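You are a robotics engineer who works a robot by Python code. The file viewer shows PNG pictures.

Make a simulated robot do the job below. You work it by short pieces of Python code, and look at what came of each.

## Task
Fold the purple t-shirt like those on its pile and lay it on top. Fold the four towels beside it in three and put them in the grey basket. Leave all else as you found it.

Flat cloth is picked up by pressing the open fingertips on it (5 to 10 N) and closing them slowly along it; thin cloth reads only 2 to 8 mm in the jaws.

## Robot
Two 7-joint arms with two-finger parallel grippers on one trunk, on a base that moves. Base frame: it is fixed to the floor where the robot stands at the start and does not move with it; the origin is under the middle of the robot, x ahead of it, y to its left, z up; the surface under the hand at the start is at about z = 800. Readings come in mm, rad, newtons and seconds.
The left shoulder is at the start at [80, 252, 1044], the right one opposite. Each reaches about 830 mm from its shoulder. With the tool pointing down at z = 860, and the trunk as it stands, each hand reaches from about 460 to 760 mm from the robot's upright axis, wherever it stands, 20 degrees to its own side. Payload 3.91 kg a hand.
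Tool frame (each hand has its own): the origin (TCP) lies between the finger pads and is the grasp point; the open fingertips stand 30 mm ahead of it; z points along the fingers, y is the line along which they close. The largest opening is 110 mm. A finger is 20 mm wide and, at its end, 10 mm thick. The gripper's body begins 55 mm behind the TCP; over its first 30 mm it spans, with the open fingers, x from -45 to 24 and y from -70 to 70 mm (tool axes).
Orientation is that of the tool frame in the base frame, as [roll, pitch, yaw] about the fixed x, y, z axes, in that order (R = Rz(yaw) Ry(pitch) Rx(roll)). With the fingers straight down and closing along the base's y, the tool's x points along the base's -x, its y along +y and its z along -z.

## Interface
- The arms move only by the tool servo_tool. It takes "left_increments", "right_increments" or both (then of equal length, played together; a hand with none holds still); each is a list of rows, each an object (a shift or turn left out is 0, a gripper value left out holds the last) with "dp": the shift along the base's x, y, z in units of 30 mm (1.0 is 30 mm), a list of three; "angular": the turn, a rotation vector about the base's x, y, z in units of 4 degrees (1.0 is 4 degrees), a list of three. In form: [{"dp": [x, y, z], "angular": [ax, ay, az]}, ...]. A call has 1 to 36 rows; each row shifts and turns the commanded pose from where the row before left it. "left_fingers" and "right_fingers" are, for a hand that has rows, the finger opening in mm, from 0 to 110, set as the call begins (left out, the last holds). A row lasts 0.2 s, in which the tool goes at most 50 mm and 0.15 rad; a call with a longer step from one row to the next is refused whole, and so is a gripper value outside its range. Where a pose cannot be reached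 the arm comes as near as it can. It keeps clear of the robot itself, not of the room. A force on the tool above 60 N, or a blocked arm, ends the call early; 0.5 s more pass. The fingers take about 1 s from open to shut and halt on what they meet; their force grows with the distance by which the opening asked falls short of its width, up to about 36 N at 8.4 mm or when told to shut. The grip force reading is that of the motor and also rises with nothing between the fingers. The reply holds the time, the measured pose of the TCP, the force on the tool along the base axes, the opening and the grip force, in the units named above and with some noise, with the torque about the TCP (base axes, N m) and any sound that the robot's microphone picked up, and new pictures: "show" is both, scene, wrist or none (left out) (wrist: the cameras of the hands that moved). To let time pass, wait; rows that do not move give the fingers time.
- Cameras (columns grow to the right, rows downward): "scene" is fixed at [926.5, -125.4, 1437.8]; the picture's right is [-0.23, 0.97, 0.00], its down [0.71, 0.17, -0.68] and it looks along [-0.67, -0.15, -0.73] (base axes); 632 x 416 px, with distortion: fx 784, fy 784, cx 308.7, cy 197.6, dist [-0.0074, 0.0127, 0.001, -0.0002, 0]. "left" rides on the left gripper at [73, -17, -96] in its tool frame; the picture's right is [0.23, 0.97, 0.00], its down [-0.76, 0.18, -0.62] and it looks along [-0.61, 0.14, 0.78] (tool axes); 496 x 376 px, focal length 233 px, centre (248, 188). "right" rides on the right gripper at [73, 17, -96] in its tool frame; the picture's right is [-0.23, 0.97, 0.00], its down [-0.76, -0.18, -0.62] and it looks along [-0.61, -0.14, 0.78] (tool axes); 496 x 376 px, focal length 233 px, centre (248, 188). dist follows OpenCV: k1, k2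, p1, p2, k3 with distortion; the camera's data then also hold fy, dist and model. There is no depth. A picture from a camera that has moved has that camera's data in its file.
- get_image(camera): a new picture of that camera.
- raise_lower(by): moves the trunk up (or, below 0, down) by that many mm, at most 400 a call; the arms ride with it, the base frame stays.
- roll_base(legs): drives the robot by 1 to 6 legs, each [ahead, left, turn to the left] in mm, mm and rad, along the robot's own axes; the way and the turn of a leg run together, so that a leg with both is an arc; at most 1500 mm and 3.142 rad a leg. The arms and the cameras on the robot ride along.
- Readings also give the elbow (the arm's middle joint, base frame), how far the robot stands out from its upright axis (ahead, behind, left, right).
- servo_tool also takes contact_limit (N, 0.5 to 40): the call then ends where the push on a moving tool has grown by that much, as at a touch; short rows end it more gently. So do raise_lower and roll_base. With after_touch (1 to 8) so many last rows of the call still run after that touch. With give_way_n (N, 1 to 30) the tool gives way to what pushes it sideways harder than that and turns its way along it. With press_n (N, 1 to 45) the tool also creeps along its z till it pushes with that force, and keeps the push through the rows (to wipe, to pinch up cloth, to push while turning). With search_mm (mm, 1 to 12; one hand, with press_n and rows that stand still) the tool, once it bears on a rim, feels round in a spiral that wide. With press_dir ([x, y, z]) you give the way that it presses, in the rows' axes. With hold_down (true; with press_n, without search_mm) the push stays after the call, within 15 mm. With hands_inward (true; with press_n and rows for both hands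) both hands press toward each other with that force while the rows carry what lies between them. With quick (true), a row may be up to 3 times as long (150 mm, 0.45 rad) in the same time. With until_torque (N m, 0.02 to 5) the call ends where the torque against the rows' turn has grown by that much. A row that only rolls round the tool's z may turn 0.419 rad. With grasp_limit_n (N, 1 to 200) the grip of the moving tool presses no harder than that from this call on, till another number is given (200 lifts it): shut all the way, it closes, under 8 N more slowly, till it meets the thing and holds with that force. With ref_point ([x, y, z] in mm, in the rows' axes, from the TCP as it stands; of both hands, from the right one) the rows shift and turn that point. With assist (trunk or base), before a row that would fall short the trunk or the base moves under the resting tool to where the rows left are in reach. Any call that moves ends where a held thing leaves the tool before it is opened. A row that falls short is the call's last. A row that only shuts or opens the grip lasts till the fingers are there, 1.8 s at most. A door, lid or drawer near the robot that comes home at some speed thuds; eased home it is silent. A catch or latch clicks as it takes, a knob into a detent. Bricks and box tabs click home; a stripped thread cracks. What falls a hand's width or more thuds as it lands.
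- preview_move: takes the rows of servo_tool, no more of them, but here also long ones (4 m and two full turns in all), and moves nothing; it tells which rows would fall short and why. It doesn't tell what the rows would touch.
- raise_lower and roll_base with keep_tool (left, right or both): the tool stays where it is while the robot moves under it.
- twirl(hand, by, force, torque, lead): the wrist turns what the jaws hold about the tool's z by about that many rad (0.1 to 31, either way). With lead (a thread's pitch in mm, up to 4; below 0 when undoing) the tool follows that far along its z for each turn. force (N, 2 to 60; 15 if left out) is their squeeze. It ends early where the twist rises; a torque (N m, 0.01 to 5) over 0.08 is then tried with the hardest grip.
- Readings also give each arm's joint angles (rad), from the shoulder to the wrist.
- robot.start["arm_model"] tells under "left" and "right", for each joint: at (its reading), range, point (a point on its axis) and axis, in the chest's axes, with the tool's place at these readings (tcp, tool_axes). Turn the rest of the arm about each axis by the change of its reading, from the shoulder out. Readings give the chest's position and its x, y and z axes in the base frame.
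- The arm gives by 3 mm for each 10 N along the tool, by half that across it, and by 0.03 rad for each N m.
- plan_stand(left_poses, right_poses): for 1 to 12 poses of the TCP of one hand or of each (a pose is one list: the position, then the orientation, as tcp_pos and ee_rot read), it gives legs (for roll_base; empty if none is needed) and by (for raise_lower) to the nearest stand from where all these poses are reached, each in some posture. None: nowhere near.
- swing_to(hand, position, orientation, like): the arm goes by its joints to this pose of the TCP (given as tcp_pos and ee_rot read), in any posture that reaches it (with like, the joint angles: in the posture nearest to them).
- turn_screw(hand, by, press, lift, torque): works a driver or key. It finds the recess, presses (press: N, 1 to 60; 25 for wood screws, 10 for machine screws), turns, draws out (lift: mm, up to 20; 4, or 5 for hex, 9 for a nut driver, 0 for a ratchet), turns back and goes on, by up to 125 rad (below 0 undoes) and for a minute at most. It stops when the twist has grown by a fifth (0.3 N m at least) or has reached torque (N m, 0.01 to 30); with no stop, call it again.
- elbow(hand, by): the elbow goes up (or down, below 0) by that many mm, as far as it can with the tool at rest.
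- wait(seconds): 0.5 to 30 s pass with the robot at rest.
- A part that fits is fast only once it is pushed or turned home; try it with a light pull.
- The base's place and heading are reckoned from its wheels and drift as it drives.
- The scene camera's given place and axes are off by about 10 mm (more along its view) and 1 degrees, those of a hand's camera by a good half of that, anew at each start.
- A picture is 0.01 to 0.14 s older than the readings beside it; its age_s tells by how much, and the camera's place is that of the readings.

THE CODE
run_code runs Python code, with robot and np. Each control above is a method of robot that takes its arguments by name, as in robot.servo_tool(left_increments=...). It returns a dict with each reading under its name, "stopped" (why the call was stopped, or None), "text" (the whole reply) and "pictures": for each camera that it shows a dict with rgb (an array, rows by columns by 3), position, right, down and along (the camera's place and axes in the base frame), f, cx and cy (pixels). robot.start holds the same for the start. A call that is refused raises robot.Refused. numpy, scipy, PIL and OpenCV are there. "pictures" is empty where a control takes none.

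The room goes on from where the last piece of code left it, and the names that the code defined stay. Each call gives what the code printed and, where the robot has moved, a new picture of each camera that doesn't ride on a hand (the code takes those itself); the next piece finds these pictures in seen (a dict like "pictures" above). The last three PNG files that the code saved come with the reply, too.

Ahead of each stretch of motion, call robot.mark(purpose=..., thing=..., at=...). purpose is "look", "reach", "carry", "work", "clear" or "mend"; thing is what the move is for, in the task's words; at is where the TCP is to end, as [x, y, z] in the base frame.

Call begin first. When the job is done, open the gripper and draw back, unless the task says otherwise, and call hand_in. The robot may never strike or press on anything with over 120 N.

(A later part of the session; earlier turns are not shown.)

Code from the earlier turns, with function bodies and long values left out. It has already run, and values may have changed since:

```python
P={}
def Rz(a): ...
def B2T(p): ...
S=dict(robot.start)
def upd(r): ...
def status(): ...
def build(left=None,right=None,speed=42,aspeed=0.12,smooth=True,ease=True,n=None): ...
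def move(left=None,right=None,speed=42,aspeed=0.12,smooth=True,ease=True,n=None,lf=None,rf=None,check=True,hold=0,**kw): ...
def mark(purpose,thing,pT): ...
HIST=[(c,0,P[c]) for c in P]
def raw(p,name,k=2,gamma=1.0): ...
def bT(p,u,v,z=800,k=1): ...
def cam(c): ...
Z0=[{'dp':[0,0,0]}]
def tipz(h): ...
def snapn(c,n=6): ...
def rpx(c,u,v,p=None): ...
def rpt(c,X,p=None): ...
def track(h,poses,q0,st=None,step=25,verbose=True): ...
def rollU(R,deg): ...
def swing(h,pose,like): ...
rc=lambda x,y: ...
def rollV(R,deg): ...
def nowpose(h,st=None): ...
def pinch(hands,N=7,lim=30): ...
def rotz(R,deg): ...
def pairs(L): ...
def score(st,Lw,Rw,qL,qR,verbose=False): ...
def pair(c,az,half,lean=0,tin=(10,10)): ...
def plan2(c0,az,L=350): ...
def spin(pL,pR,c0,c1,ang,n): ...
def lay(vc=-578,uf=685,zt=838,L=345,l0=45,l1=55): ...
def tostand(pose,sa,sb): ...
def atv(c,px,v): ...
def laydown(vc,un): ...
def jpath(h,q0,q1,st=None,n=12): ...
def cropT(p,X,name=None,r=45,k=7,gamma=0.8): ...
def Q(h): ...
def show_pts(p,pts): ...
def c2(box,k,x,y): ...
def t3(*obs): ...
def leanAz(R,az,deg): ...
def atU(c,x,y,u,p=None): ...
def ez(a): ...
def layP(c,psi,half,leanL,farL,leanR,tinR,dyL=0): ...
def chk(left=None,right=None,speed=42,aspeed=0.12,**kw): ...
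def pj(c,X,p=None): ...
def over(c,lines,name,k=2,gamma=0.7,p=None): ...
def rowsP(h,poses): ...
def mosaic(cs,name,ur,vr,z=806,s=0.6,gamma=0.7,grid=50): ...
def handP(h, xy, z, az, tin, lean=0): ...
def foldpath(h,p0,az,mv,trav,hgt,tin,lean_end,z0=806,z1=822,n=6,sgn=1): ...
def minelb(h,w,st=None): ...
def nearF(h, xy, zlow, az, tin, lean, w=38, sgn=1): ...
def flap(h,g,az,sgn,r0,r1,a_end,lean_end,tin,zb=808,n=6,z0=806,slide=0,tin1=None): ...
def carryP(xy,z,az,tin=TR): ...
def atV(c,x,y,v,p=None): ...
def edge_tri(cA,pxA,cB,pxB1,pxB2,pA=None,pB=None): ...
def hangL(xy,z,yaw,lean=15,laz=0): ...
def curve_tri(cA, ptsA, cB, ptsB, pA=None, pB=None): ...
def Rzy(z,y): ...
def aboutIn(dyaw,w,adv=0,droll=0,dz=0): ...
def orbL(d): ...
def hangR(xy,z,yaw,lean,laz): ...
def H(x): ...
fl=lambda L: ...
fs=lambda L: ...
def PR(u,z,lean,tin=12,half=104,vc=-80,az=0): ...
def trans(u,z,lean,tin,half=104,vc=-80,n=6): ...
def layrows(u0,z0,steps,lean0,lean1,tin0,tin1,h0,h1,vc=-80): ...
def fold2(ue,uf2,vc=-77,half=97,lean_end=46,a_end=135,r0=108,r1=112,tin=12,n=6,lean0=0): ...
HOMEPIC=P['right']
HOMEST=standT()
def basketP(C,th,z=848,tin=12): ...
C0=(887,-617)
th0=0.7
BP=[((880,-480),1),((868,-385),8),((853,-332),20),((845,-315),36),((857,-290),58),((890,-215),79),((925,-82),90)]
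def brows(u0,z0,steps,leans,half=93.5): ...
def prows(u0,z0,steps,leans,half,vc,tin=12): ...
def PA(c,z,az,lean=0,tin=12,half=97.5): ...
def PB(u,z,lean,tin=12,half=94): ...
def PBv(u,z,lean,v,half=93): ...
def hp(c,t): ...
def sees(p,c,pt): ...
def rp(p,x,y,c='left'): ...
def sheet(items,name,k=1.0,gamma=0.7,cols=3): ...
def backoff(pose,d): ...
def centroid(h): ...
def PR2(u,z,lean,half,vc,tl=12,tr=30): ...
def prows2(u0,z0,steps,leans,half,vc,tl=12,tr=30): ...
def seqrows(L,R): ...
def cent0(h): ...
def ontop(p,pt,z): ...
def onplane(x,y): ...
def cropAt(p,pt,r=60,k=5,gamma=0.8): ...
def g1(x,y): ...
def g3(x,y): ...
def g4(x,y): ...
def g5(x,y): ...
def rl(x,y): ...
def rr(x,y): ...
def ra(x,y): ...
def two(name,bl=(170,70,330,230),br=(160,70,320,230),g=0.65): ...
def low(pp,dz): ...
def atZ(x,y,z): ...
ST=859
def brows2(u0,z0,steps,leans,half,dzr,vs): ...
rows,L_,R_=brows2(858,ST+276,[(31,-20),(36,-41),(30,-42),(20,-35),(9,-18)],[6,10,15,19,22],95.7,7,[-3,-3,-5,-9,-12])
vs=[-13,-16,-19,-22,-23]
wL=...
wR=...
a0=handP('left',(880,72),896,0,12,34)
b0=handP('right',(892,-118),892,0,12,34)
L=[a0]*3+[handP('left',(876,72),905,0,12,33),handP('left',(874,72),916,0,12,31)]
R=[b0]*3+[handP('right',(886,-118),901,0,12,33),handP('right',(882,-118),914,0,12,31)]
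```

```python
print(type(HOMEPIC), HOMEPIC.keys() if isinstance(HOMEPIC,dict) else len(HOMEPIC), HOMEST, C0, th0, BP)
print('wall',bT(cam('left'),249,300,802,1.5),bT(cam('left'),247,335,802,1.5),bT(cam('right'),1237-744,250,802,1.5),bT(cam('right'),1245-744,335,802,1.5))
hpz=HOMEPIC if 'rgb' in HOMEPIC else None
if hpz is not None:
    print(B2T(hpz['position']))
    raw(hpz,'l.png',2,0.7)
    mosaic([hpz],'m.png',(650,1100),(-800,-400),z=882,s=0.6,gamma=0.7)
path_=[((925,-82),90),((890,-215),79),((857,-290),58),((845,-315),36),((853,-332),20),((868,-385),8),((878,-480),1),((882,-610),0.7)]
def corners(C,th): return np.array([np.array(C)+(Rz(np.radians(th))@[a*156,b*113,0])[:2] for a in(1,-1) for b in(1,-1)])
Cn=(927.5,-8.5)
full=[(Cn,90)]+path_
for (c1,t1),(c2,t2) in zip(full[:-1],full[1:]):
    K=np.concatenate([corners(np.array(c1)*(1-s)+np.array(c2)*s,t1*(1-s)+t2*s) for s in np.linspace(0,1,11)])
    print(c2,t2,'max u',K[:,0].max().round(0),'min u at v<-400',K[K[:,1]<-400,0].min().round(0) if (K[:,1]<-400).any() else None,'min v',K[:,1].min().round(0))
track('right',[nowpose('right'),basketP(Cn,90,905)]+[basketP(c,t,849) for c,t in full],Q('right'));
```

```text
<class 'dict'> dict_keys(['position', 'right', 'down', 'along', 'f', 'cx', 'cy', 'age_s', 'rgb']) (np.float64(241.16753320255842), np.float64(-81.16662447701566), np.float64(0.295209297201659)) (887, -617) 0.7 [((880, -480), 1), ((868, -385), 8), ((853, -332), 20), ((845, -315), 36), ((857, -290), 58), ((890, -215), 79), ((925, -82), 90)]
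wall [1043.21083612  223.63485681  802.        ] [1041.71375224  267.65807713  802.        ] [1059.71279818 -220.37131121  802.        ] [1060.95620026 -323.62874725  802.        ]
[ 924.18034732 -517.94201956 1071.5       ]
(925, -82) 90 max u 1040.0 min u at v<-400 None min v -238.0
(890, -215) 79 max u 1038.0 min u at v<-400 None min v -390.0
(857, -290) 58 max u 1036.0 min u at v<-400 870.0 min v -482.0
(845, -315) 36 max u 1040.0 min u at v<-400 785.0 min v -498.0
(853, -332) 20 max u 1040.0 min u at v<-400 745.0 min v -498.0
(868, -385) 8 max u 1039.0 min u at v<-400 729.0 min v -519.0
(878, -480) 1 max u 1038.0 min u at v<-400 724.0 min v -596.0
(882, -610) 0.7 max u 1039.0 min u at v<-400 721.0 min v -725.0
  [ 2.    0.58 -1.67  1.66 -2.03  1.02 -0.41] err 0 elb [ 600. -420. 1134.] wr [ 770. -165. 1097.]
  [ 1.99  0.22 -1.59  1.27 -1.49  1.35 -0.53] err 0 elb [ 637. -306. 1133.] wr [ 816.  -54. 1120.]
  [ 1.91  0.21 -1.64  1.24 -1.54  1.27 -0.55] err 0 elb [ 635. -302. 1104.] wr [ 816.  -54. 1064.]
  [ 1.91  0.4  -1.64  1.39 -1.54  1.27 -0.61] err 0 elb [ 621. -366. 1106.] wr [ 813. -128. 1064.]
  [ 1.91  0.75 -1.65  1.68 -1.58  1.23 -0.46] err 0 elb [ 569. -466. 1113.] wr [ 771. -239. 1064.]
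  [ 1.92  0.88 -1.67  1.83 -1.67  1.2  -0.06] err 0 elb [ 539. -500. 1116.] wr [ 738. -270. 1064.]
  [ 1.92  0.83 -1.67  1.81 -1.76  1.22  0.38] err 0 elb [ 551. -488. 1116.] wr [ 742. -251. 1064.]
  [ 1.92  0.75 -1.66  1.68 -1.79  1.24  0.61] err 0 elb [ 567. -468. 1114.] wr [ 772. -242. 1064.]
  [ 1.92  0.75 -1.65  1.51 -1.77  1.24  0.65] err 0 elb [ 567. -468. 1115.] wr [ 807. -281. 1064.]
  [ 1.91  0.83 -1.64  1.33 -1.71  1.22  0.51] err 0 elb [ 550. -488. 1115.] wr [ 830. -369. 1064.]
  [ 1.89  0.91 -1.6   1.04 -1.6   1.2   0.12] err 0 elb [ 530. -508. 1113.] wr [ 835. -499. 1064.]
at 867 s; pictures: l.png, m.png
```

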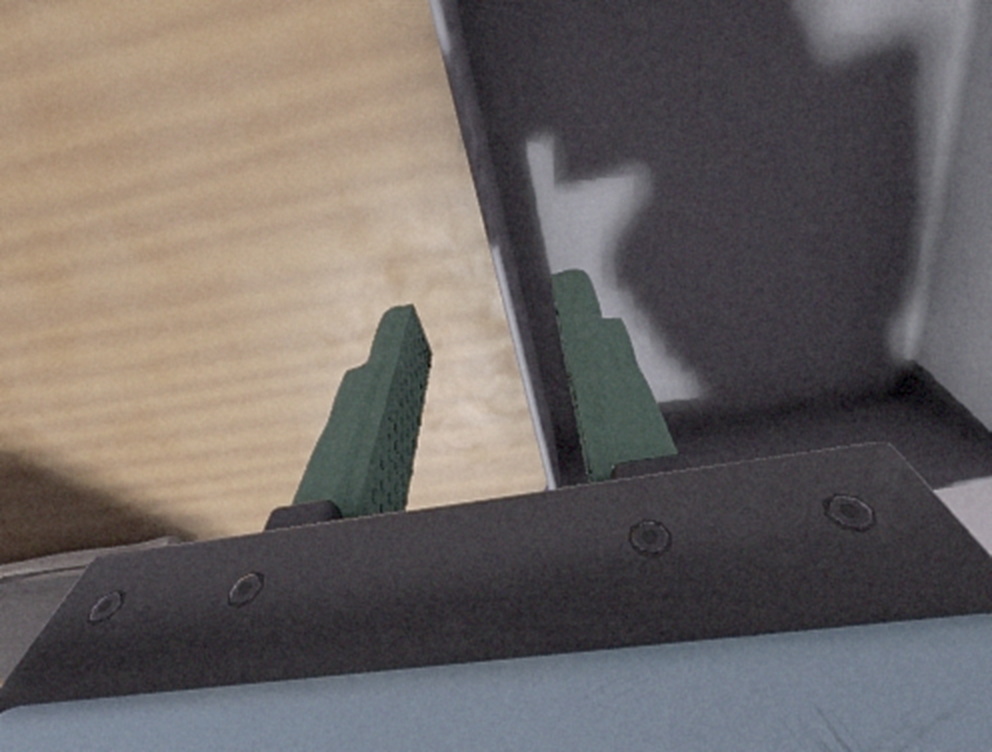

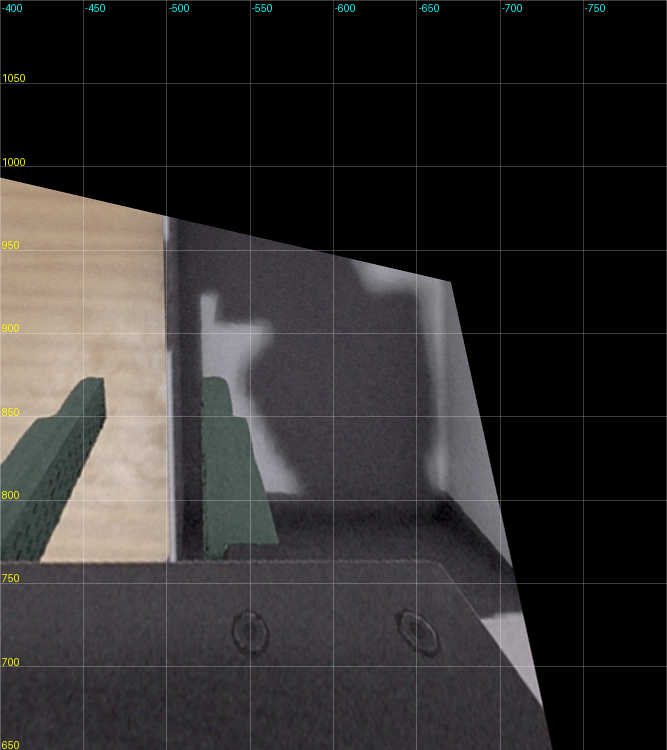

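```python
wL=[handP('left',(862,80),950,0,12,22),handP('left',(790,150),985,0,10,12),handP('left',(680,250),990,0,8,6)]
wR=[handP('right',(868,-112),942,0,12,22),handP('right',(835,-65),938,0,12,10),basketP(Cn,90,908)]
print(chk(wL,wR,speed=36))
mark('reach','grey basket',basketP(Cn,90,848)[0])
move(wL,wR,rf=24,speed=36)
for c in ('left','right'): snapn(c,4); HIST.append((c,S['time_s'],P[c]))
raw(P['right'],'r.png',2,0.7); raw(P['left'],'l.png',2,0.7)
mosaic([cam('right')],'m.png',(760,1060),(-200,100),z=883,s=0.4,gamma=0.7,grid=20)
```

```text
every row is in reach
at 869 s; pictures: scene, r.png, l.png, m.png
```

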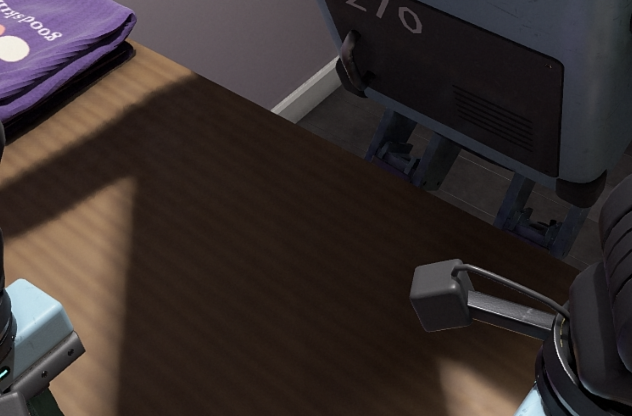

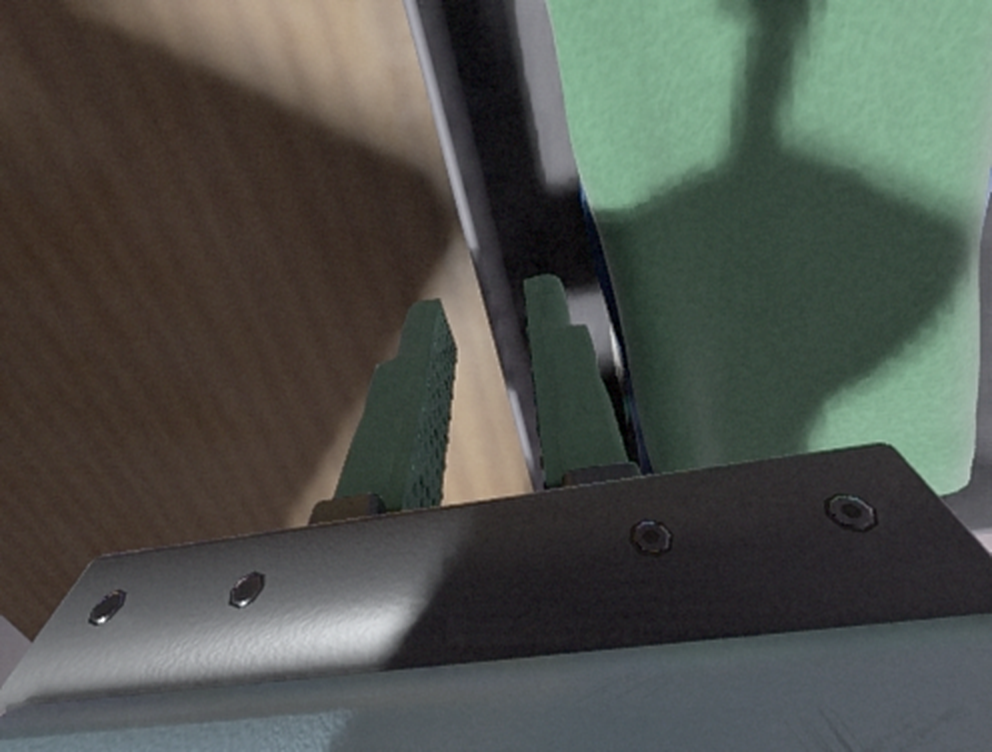

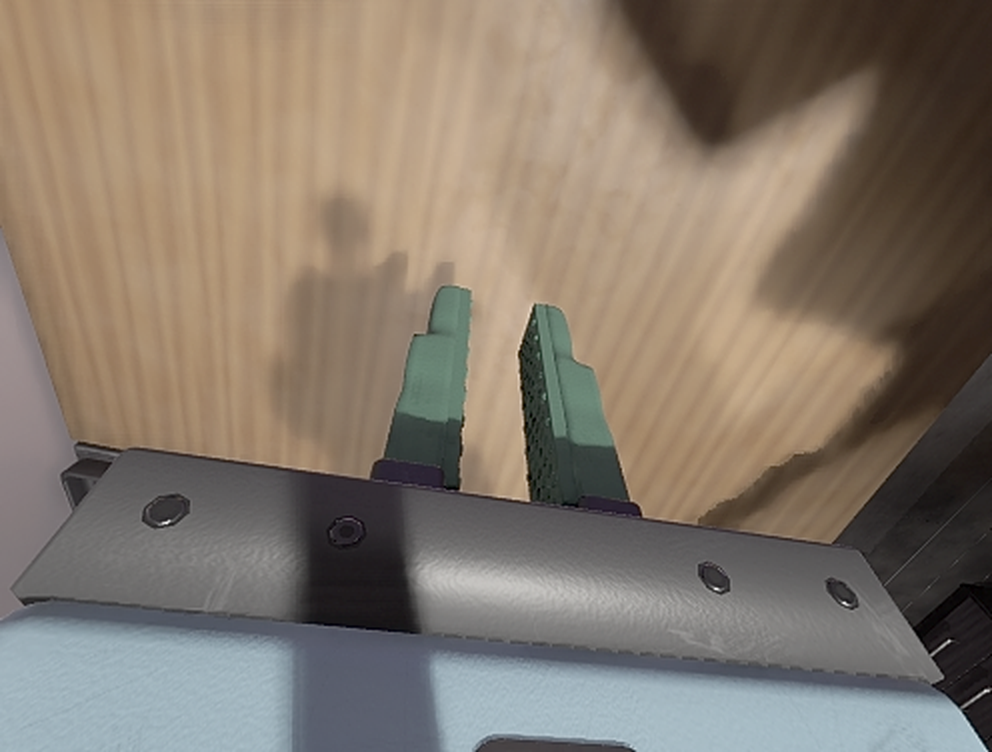

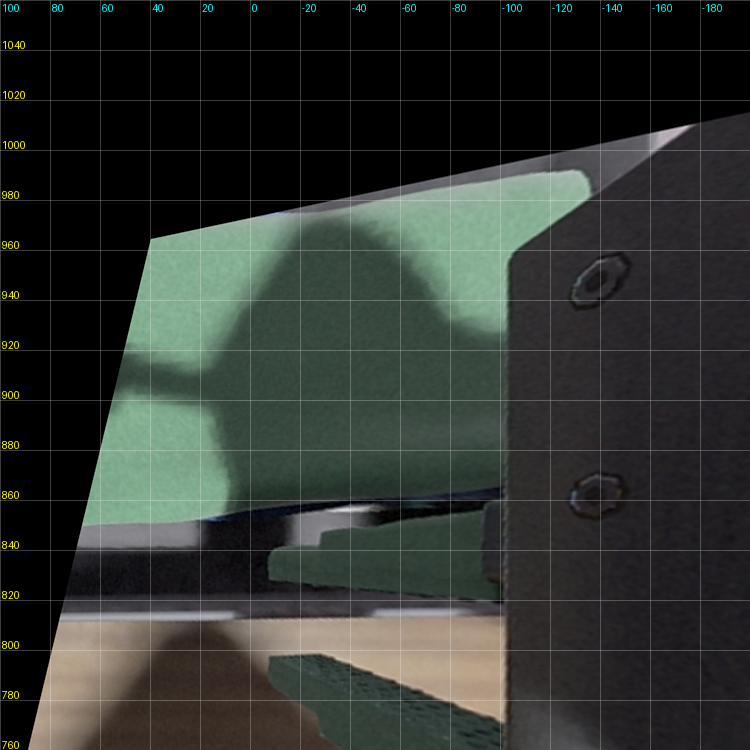

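```python
status()
print(Cn, C0)
print(basketP(Cn,90,848))
print(nowpose('right'))
```

```text
t 869.5 stopped None base [226.2, -106.1, -0.407] trunk [-407.0, 107.0] out [630.0, 290.0, 610.0, 360.0]
left T [ 676.6  253.8 1019.6] F [ 0.3 -0.3 -0.4] w 18.3 g 0.1 q [2.079, 1.117, -1.424, 2.154, -1.468, 1.546, -0.534] elb [ 479.  528. 1158.]
right T [815.8 -14.5 936.9] F [-0.4  0.6 -0.4] w 23.9 g 0.0 q [2.007, 0.216, -1.607, 1.267, -1.471, 1.349, -0.538] elb [ 637. -304. 1137.]
(927.5, -8.5) (887, -617)
(array([815.5       , -14.73735072, 877.34442802]), array([[ 0.39003545,  0.91706007,  0.08290459],
       [ 0.89702011, -0.39874907,  0.19066751],
       [ 0.20791169,  0.        , -0.9781476 ]]))
(array([815.84183396, -14.48523242, 936.9       ]), array([[ 3.87464561e-01,  9.18345461e-01,  8.07020919e-02],
       [ 8.99349385e-01, -3.95779329e-01,  1.85820897e-01],
       [ 2.02587997e-01,  5.80364328e-04, -9.79263890e-01]]))
at 869 s; pictures: none, as the robot has not moved
```

```python
tgt=basketP(Cn,90,848)
mark('reach','grey basket',tgt[0])
r=move(right=[tgt],speed=20,contact_limit=8)
status()
c=cam('right')
from PIL import Image
Image.fromarray(c['rgb']).resize((992,752)).save('r_down.png')
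```

```text
t 872.3 stopped None base [226.2, -106.1, -0.407] trunk [-407.0, 107.0] out [630.0, 290.0, 610.0, 360.0]
left T [ 676.8  253.8 1019.6] F [ 0.4 -0.2 -0.3] w 18.3 g 0.0 q [2.079, 1.115, -1.424, 2.152, -1.468, 1.546, -0.532] elb [ 480.  528. 1158.]
right T [815.9 -14.6 877.4] F [-0.2  0.1 -0.1] w 23.9 g 0.0 q [1.913, 0.206, -1.644, 1.232, -1.525, 1.265, -0.567] elb [ 635. -301. 1104.]
at 872 s; pictures: scene, r_down.png
```

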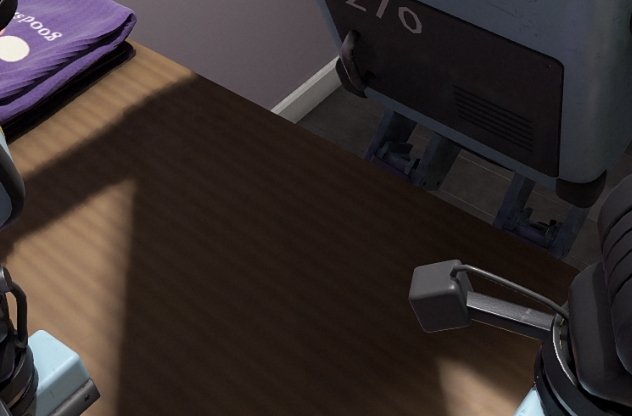

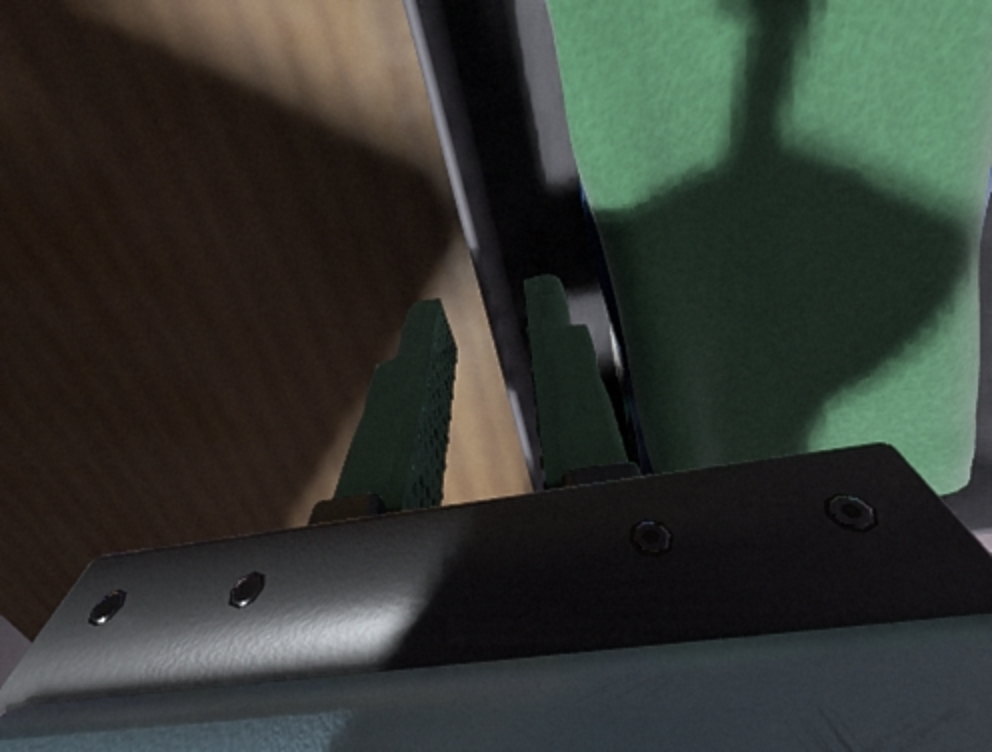

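```python
r=upd(robot.servo_tool(right_increments=Z0*6,right_fingers=0,grasp_limit_n=30))
status()
c=cam('right')
Image.fromarray(c['rgb']).resize((992,752)).save('r_grip.png')
path_=[((923,-82),90),((888,-215),79),((855,-290),58),((844,-315),36),((852,-332),20),((867,-385),8),((877,-480),1),((882,-610),0.7)]
for c_,t_ in path_:
    k=corners(c_,t_); print(c_,t_,k[:,0].min().round(),k[:,0].max().round(),k[:,1].min().round(),k[:,1].max().round())
W=[basketP(c_,t_,849) for c_,t_ in path_]
rows=build(None,W,30,0.09)
print(len(rows['right_increments']))
print(chk(right=W,speed=30,aspeed=0.09)[:600])
```

```text
t 874.5 stopped None base [226.2, -106.1, -0.407] trunk [-407.0, 107.0] out [630.0, 290.0, 610.0, 360.0]
left T [ 676.8  253.9 1019.5] F [ 0.3 -0.3 -0.3] w 18.3 g 0.1 q [2.079, 1.115, -1.424, 2.152, -1.468, 1.546, -0.532] elb [ 480.  528. 1158.]
right T [815.8 -14.3 877.4] F [ 0.1  0.7 -0.1] w 3.6 g 35.9 q [1.913, 0.208, -1.644, 1.239, -1.531, 1.26, -0.562] elb [ 636. -301. 1104.]
(923, -82) 90 810.0 1036.0 -238.0 74.0
(888, -215) 79 747.0 1029.0 -390.0 -40.0
(855, -290) 58 677.0 1033.0 -482.0 -98.0
(844, -315) 36 651.0 1037.0 -498.0 -132.0
(852, -332) 20 667.0 1037.0 -492.0 -172.0
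(867, -385) 8 697.0 1037.0 -519.0 -251.0
(877, -480) 1 719.0 1035.0 -596.0 -364.0
(882, -610) 0.7 725.0 1039.0 -725.0 -495.0
29
every row is in reach
at 875 s; pictures: scene, r_grip.png
```

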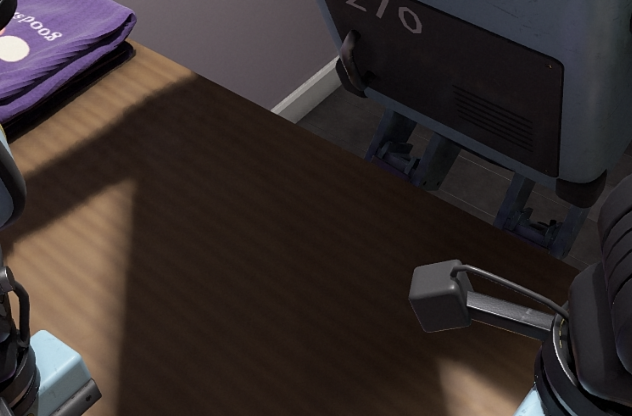

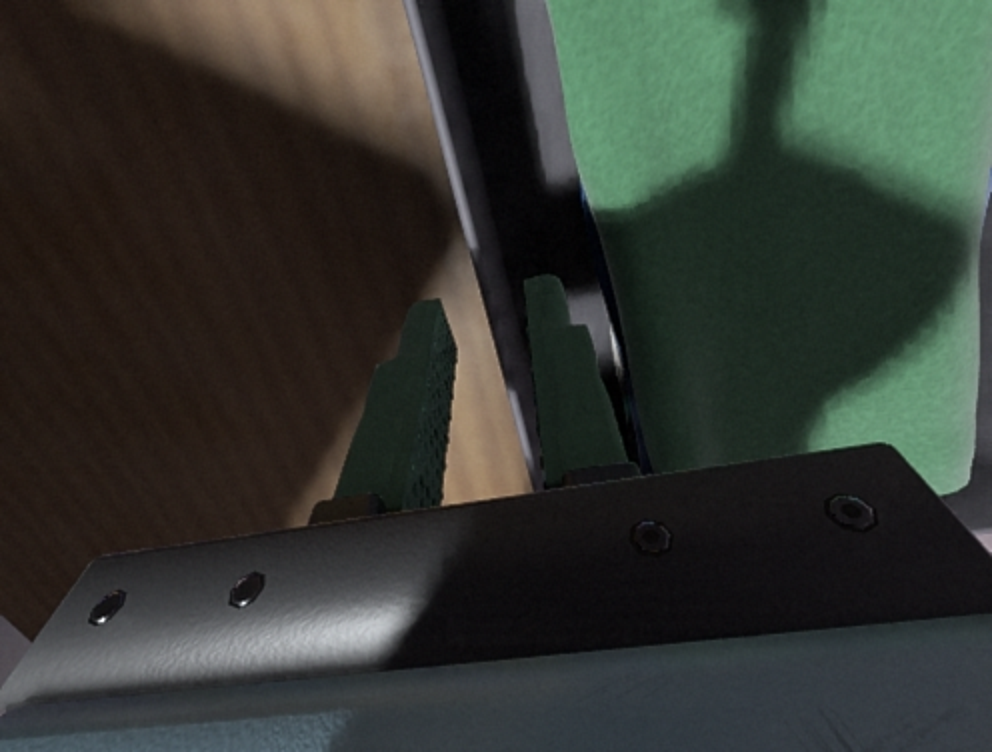

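```python
snapn('right'); snapn('scene')
Image.fromarray(P['right']['rgb']).resize((992,752)).save('r_grip.png')
sc=cam('scene')
for px,z in (((135,14),850),((136,50),806),((5,138),806),((120,0),850)):
    print(px,bT(sc,*px,z).round())
mosaic([sc],'sc_m.png',(400,1050),(-700,200),z=815,s=1.0,gamma=0.6)
# swept outline
ts=np.linspace(0,1,6)
pp=[(Cn,90)]+path_
for (a,ta),(b,tb) in zip(pp[:-1],pp[1:]):
    for s_ in ts[:-1:2]:
        c_=np.array(a)*(1-s_)+np.array(b)*s_; t_=ta*(1-s_)+tb*s_
        k=corners(c_,t_)
        print(round(t_), k[2].round(), k[3].round())
```

```text
(135, 14) [ 336. -447.  850.]
(136, 50) [ 352. -439.  806.]
(5, 138) [ 567. -436.  806.]
(120, 0) [ 325. -487.  850.]
90 [ 814. -164.] [1040. -165.]
90 [ 813. -194.] [1039. -194.]
90 [ 811. -223.] [1037. -223.]
90 [ 810. -238.] [1036. -238.]
86 [ 784. -282.] [1010. -299.]
81 [ 759. -325.] [ 983. -360.]
79 [ 747. -347.] [ 969. -390.]
71 [ 716. -355.] [ 930. -430.]
62 [ 689. -360.] [ 889. -466.]
58 [ 677. -362.] [ 868. -482.]
49 [ 663. -344.] [ 834. -492.]
40 [ 654. -325.] [ 801. -497.]
36 [ 651. -315.] [ 784. -498.]
30 [ 656. -301.] [ 767. -497.]
23 [ 662. -286.] [ 752. -494.]
20 [ 667. -279.] [ 744. -492.]
15 [ 678. -285.] [ 737. -503.]
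10 [ 690. -291.] [ 731. -514.]
8 [ 697. -295.] [ 728. -519.]
5 [ 705. -325.] [ 726. -550.]
2 [ 714. -355.] [ 724. -580.]
1 [ 719. -370.] [ 723. -596.]
1 [ 721. -421.] [ 725. -647.]
1 [ 724. -473.] [ 727. -699.]
at 875 s; pictures: r_grip.png, sc_m.png
```

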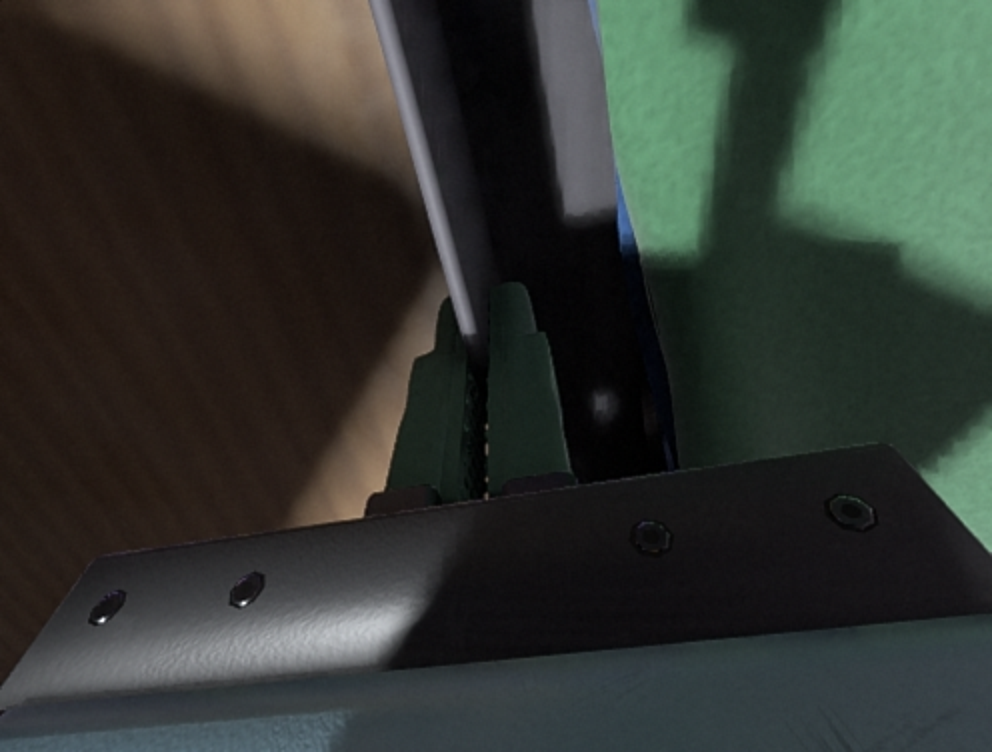

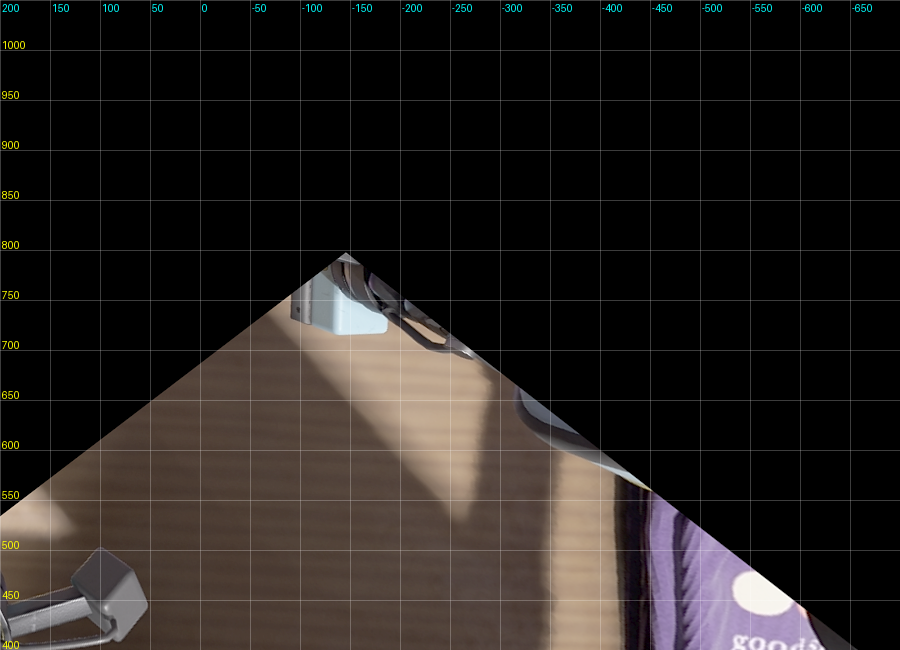

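```python
mark('carry','grey basket',W[-1][0])
r=move(right=W,speed=26,aspeed=0.08)
status()
print(r['text'][:900])
snapn('right')
Image.fromarray(P['right']['rgb']).resize((992,752)).save('r_home.png')
```

```text
t 881.6 stopped None base [226.2, -106.1, -0.407] trunk [-407.0, 107.0] out [700.0, 290.0, 610.0, 570.0]
left T [ 677.   253.7 1019.5] F [ 0.4 -0.2 -0.3] w 18.3 g 0.0 q [2.107, 1.117, -1.452, 2.152, -1.459, 1.538, -0.534] elb [ 479.  528. 1160.]
right T [ 873.9 -498.9  877.9] F [-0.1  0.5 -1.3] w 3.6 g 36.1 q [1.904, 0.916, -1.618, 1.04, -1.583, 1.203, 0.117] elb [ 530. -507. 1114.]
time_s: 881.6
left_tcp_pos: [722.0, -37.3, 1019.5]
left_ee_rot: [-3.033, -0.136, -1.998]
left_contact_force: [0.3, -0.3, -0.3]
left_wrist_torque: [0.03, 0.03, -0.02]
left_width: 18.3
left_grasp_force: 0.0
left_joint angles: [2.107, 1.117, -1.452, 2.152, -1.459, 1.538, -0.534]
left_elbow: [649.9, 292.9, 1160.1]
right_tcp_pos: [602.5, -806.0, 877.9]
right_ee_rot: [-3.138, -0.204, -0.398]
right_contact_force: [0.1, 0.5, -1.3]
right_wrist_torque: [0.03, -0.07, 0.05]
right_width: 3.6
right_grasp_force: 36.1
right_joint angles: [1.904, 0.916, -1.618, 1.04, -1.583, 1.203, 0.117]
right_elbow: [284.0, -676.8, 1114.1]
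right joints allow a turn about the tool's z of: [2.793, -3.142]
trunk travel left (down, up): [-407.0, 107.0]
robot x, y, heading: [226.2, -106.1, -0.407]
stands out: [700.0, 290.0, 610.0, 570.0]
chest position: [261.4, -124.3, 1152.1]
chest axes: [[0.8224, -0.359, -0.4413], [0.4002
at 882 s; pictures: scene, r_home.png
```

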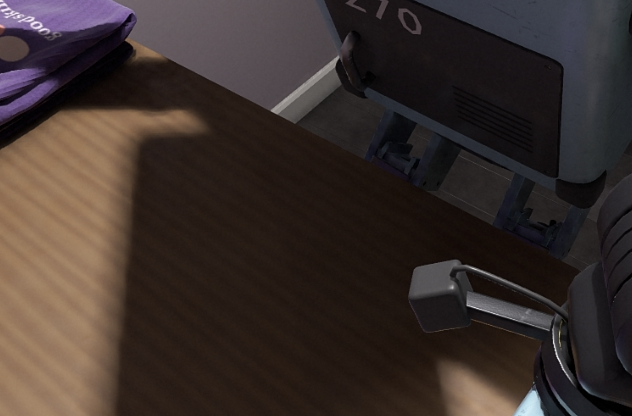

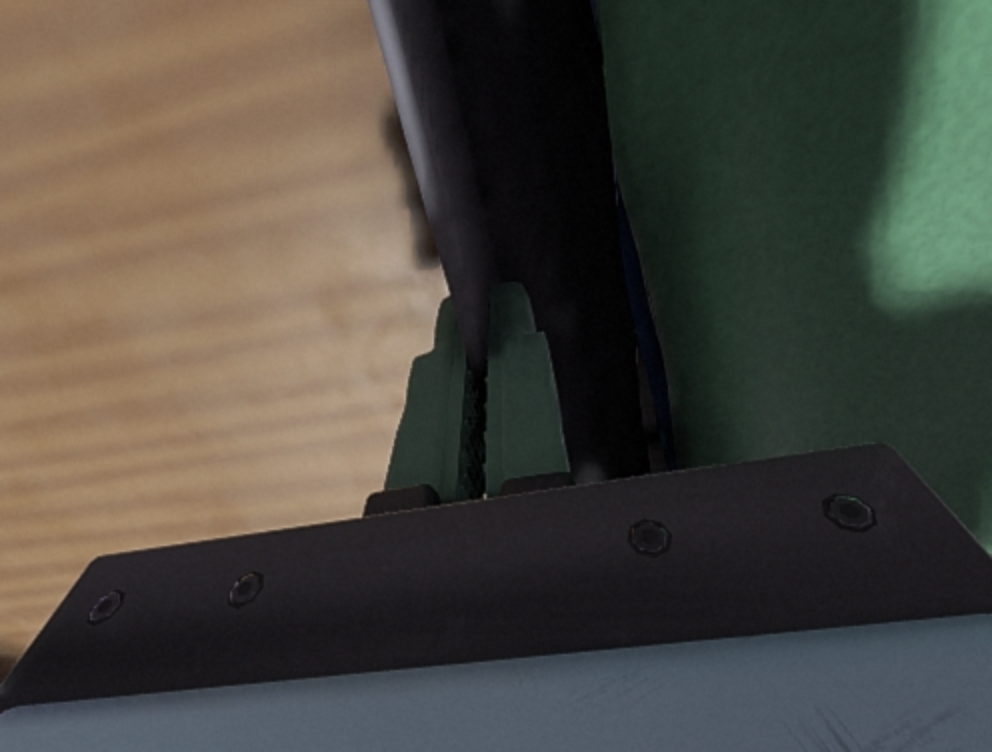

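```python
A=basketP((882,-610),0.7,905)
B=handP('right',(820,-520),1030,-95,30,0)
C_=handP('right',(600,-430),1040,-100,18,0)
print(chk(right=[A,B],speed=35))
print(chk(right=[A,B,C_],speed=35))
print(A[0],B[0],C_[0])
```

```text
every row is in reach
every row is in reach
[ 874.39481068 -498.08456032  934.34442802] [ 805.05707953 -518.69266386 1055.98076211] [ 590.87033004 -428.39019286 1068.53169549]
at 882 s; pictures: scene
```

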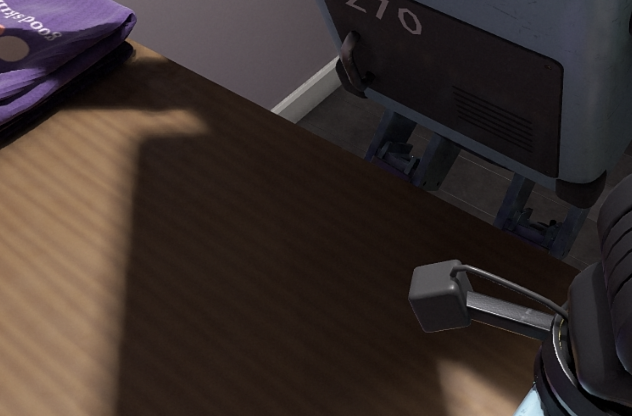

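```python
A0=basketP((882,-610),0.7,880); A=basketP((882,-610),0.7,915)
mark('clear','grey basket',B[0])
r=upd(robot.servo_tool(right_increments=Z0*3,right_fingers=24,grasp_limit_n=200))
print(r['right_width'],r['right_contact_force'])
assert r['right_width']>18
r=move(right=[A0,A,B],speed=32)
status()
snapn('right')
Image.fromarray((255*(P['right']['rgb']/255.)**0.75).astype('uint8')).resize((992,752),Image.LANCZOS).save('r_fin.png')
mosaic([cam('right'),HOMEPIC if isinstance(HOMEPIC,dict) else cam('right')],'m_fin.png',(600,1100),(-800,-350),z=882,s=0.7,gamma=0.7)
```

```text
23.7 [-0.4, 0.3, -0.4]
t 884.9 stopped None base [226.2, -106.1, -0.407] trunk [-407.0, 107.0] out [590.0, 290.0, 610.0, 630.0]
left T [ 676.9  254.  1019.4] F [ 0.3  0.  -0.3] w 18.3 g 0.2 q [2.098, 1.117, -1.457, 2.152, -1.466, 1.531, -0.536] elb [ 479.  528. 1162.]
right T [ 804.8 -517.7 1055.4] F [-0.3 -0.3 -0.6] w 23.7 g 0.0 q [2.155, 1.326, -1.513, 1.649, -1.738, 1.269, 0.431] elb [ 414. -578. 1162.]
at 885 s; pictures: scene, r_fin.png, m_fin.png
```

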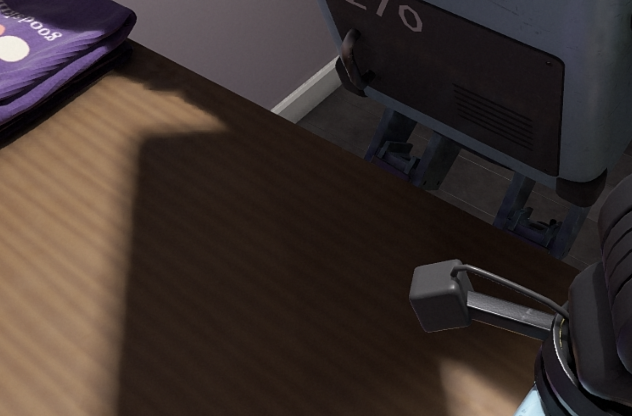

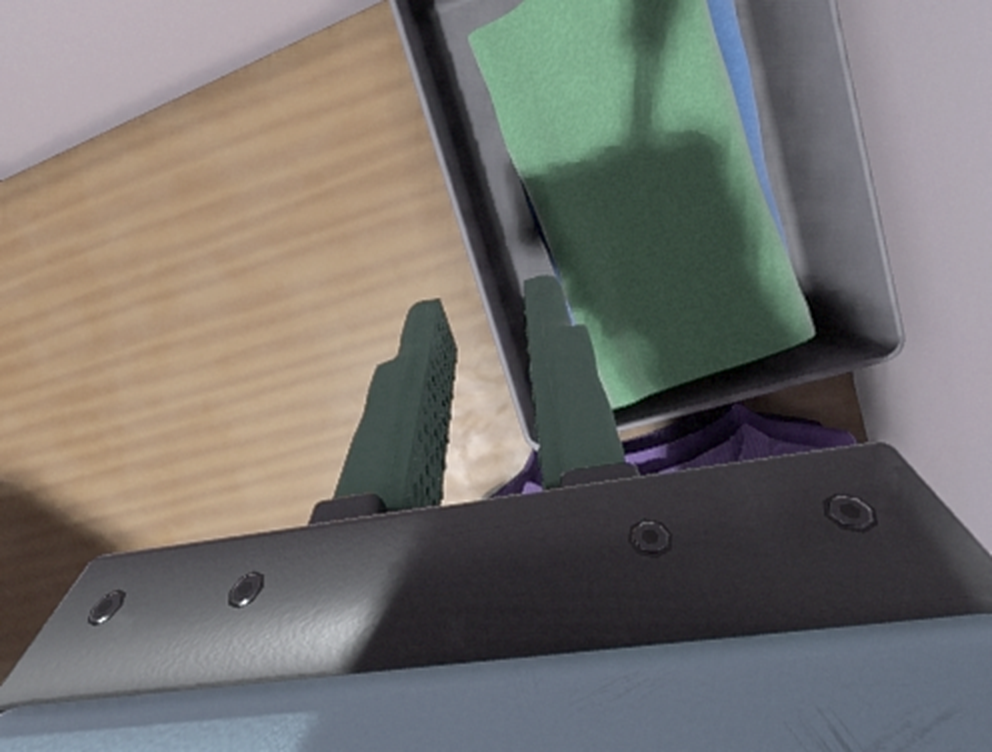

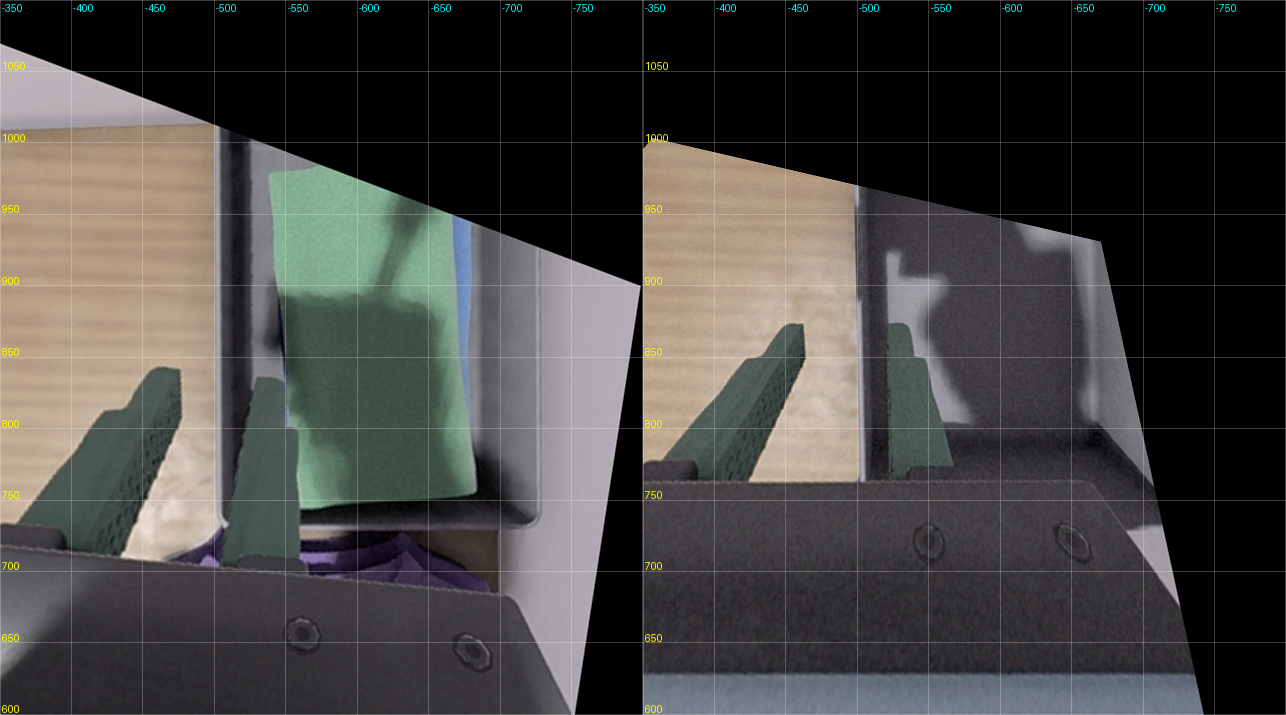

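```python
C_=handP('right',(560,-470),1060,-95,22,0)
mark('clear','grey basket',C_[0])
r=move(right=[C_],speed=38)
status()
snapn('right'); snapn('left')
Image.fromarray((255*(P['right']['rgb']/255.)**0.7).astype('uint8')).resize((992,752),Image.LANCZOS).save('r_fin2.png')
Image.fromarray((255*(P['left']['rgb']/255.)**0.7).astype('uint8')).resize((992,752),Image.LANCZOS).save('l_fin2.png')
```

```text
t 887.0 stopped None base [226.2, -106.1, -0.407] trunk [-407.0, 107.0] out [480.0, 290.0, 610.0, 640.0]
left T [ 676.9  254.  1019.5] F [ 0.3 -0.1 -0.4] w 18.3 g 0.2 q [2.105, 1.117, -1.452, 2.152, -1.461, 1.536, -0.534] elb [ 479.  528. 1160.]
right T [ 548.8 -470.  1088.4] F [-0.2 -0.1 -0.4] w 23.7 g 0.0 q [2.325, 1.888, -1.318, 2.395, -1.459, 1.686, 0.595] elb [ 230. -587. 1128.]
at 887 s; pictures: scene, r_fin2.png, l_fin2.png
```

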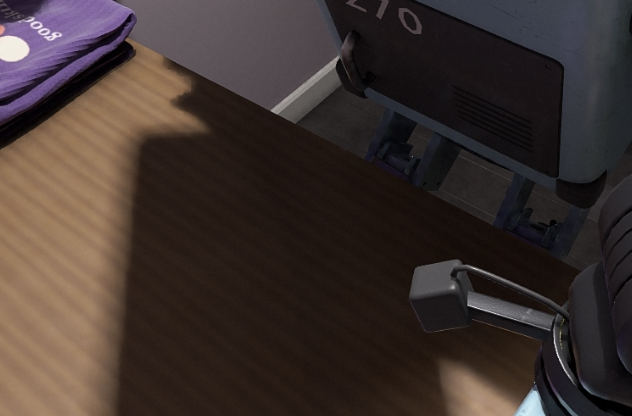

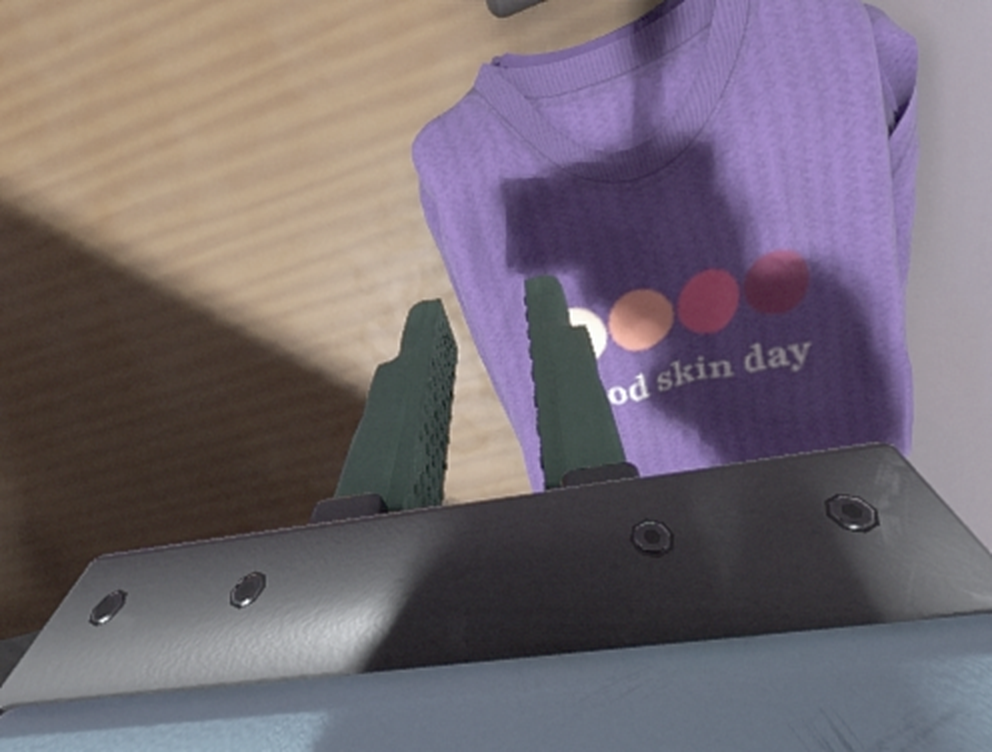

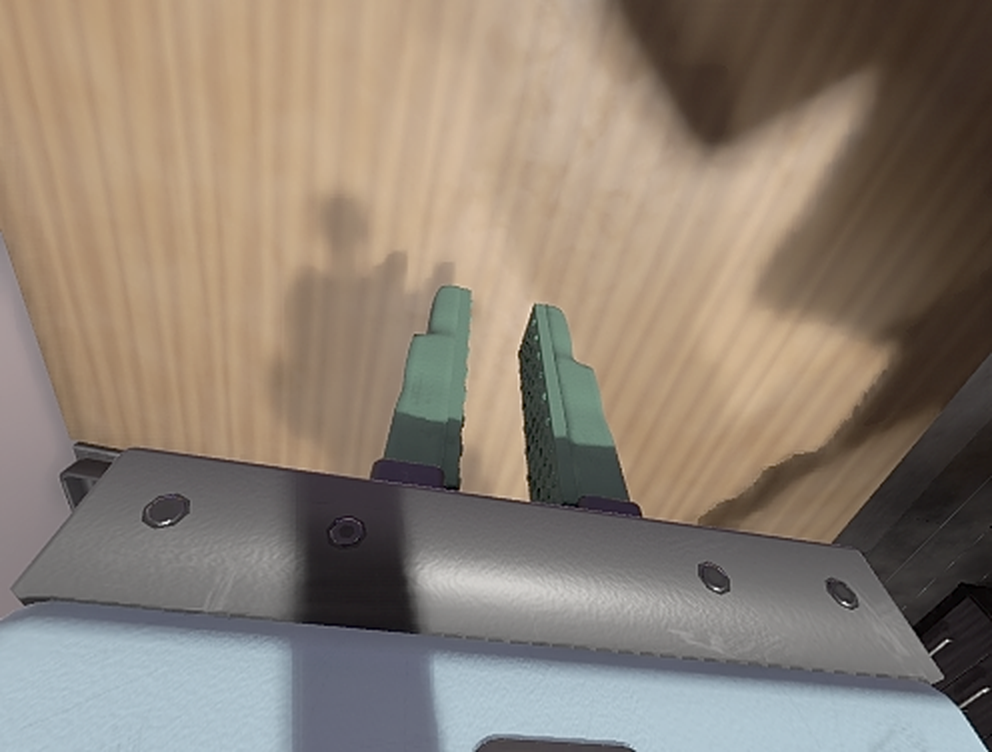

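```python
pl,Rl=nowpose('left'); pr,Rr=nowpose('right')
Lf=(pl+np.array([-80,20,50]),Rl); Rf=(pr+np.array([30,130,0]),Rr)
print(chk(left=[Lf],right=[Rf],speed=30))
mark('clear','hands',Rf[0])
r=move(left=[Lf],right=[Rf],speed=30,lf=70,rf=70)
status()
```

```text
right hand would fall short: row 4, 5 (row 4: joint 4 at its end (1 is at the shoulder); short by 6.0 mm and 0.0 rad; the last pose is in reach with the trunk moved by -50.0 mm; with assist the robot looks for a place from which the rows are in reach)
right hand would fall short: row 4, 5 (row 4: joint 4 at its end (1 is at the shoulder); short by 6.0 mm and 0.0 rad; the last pose is in reach with the trunk moved by -50.0 mm; with assist the robot looks for a place from which the rows are in reach)
Traceback (most recent call last):
  File "code389", line 5, in <module>
    r=move(left=[Lf],right=[Rf],speed=30,lf=70,rf=70)
  File "code5", line 42, in move
    if check!='warn': raise RuntimeError('not in reach')
                      ^^^^^^^^^^^^^^^^^^^^^^^^^^^^^^^^^^
RuntimeError: not in reach
at 887 s; pictures: scene
```

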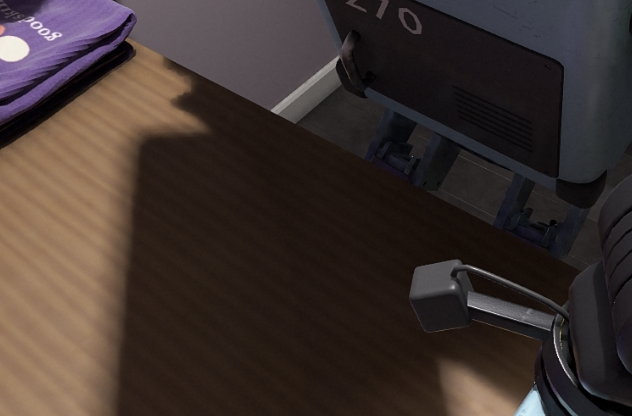

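```python
Lf=(pl+np.array([-60,30,45]),Rl); Rf=(pr+np.array([65,125,-10]),Rr)
t=chk(left=[Lf],right=[Rf],speed=26); print(t)
if 'fall short' not in t:
    mark('clear','hands',Rf[0])
    r=move(left=[Lf],right=[Rf],speed=26,lf=70,rf=70)
    status()
```

```text
every row is in reach
t 889.0 stopped None base [226.2, -106.1, -0.407] trunk [-407.0, 107.0] out [420.0, 290.0, 630.0, 640.0]
left T [ 616.7  283.6 1064.5] F [ 0.3 -0.2 -0.4] w 69.7 g 0.1 q [2.183, 1.288, -1.353, 2.304, -1.311, 1.641, -0.527] elb [ 425.  553. 1170.]
right T [ 613.6 -344.4 1078.2] F [-0.4 -0.2 -0.5] w 69.6 g 0.1 q [2.274, 1.422, -1.375, 2.457, -1.548, 1.655, 1.115] elb [ 381. -587. 1170.]
at 889 s; pictures: scene
```

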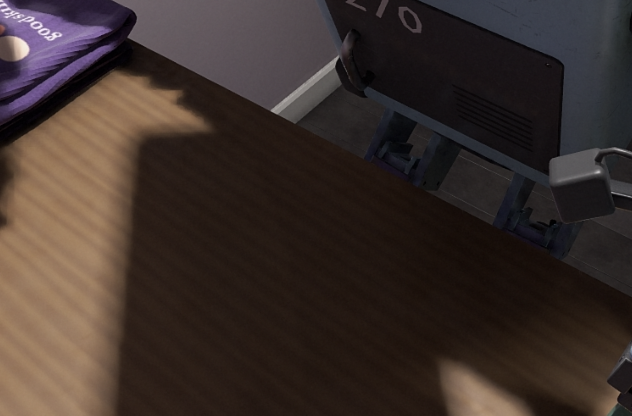

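Request:
hand_in()

```text
Handed in.
```

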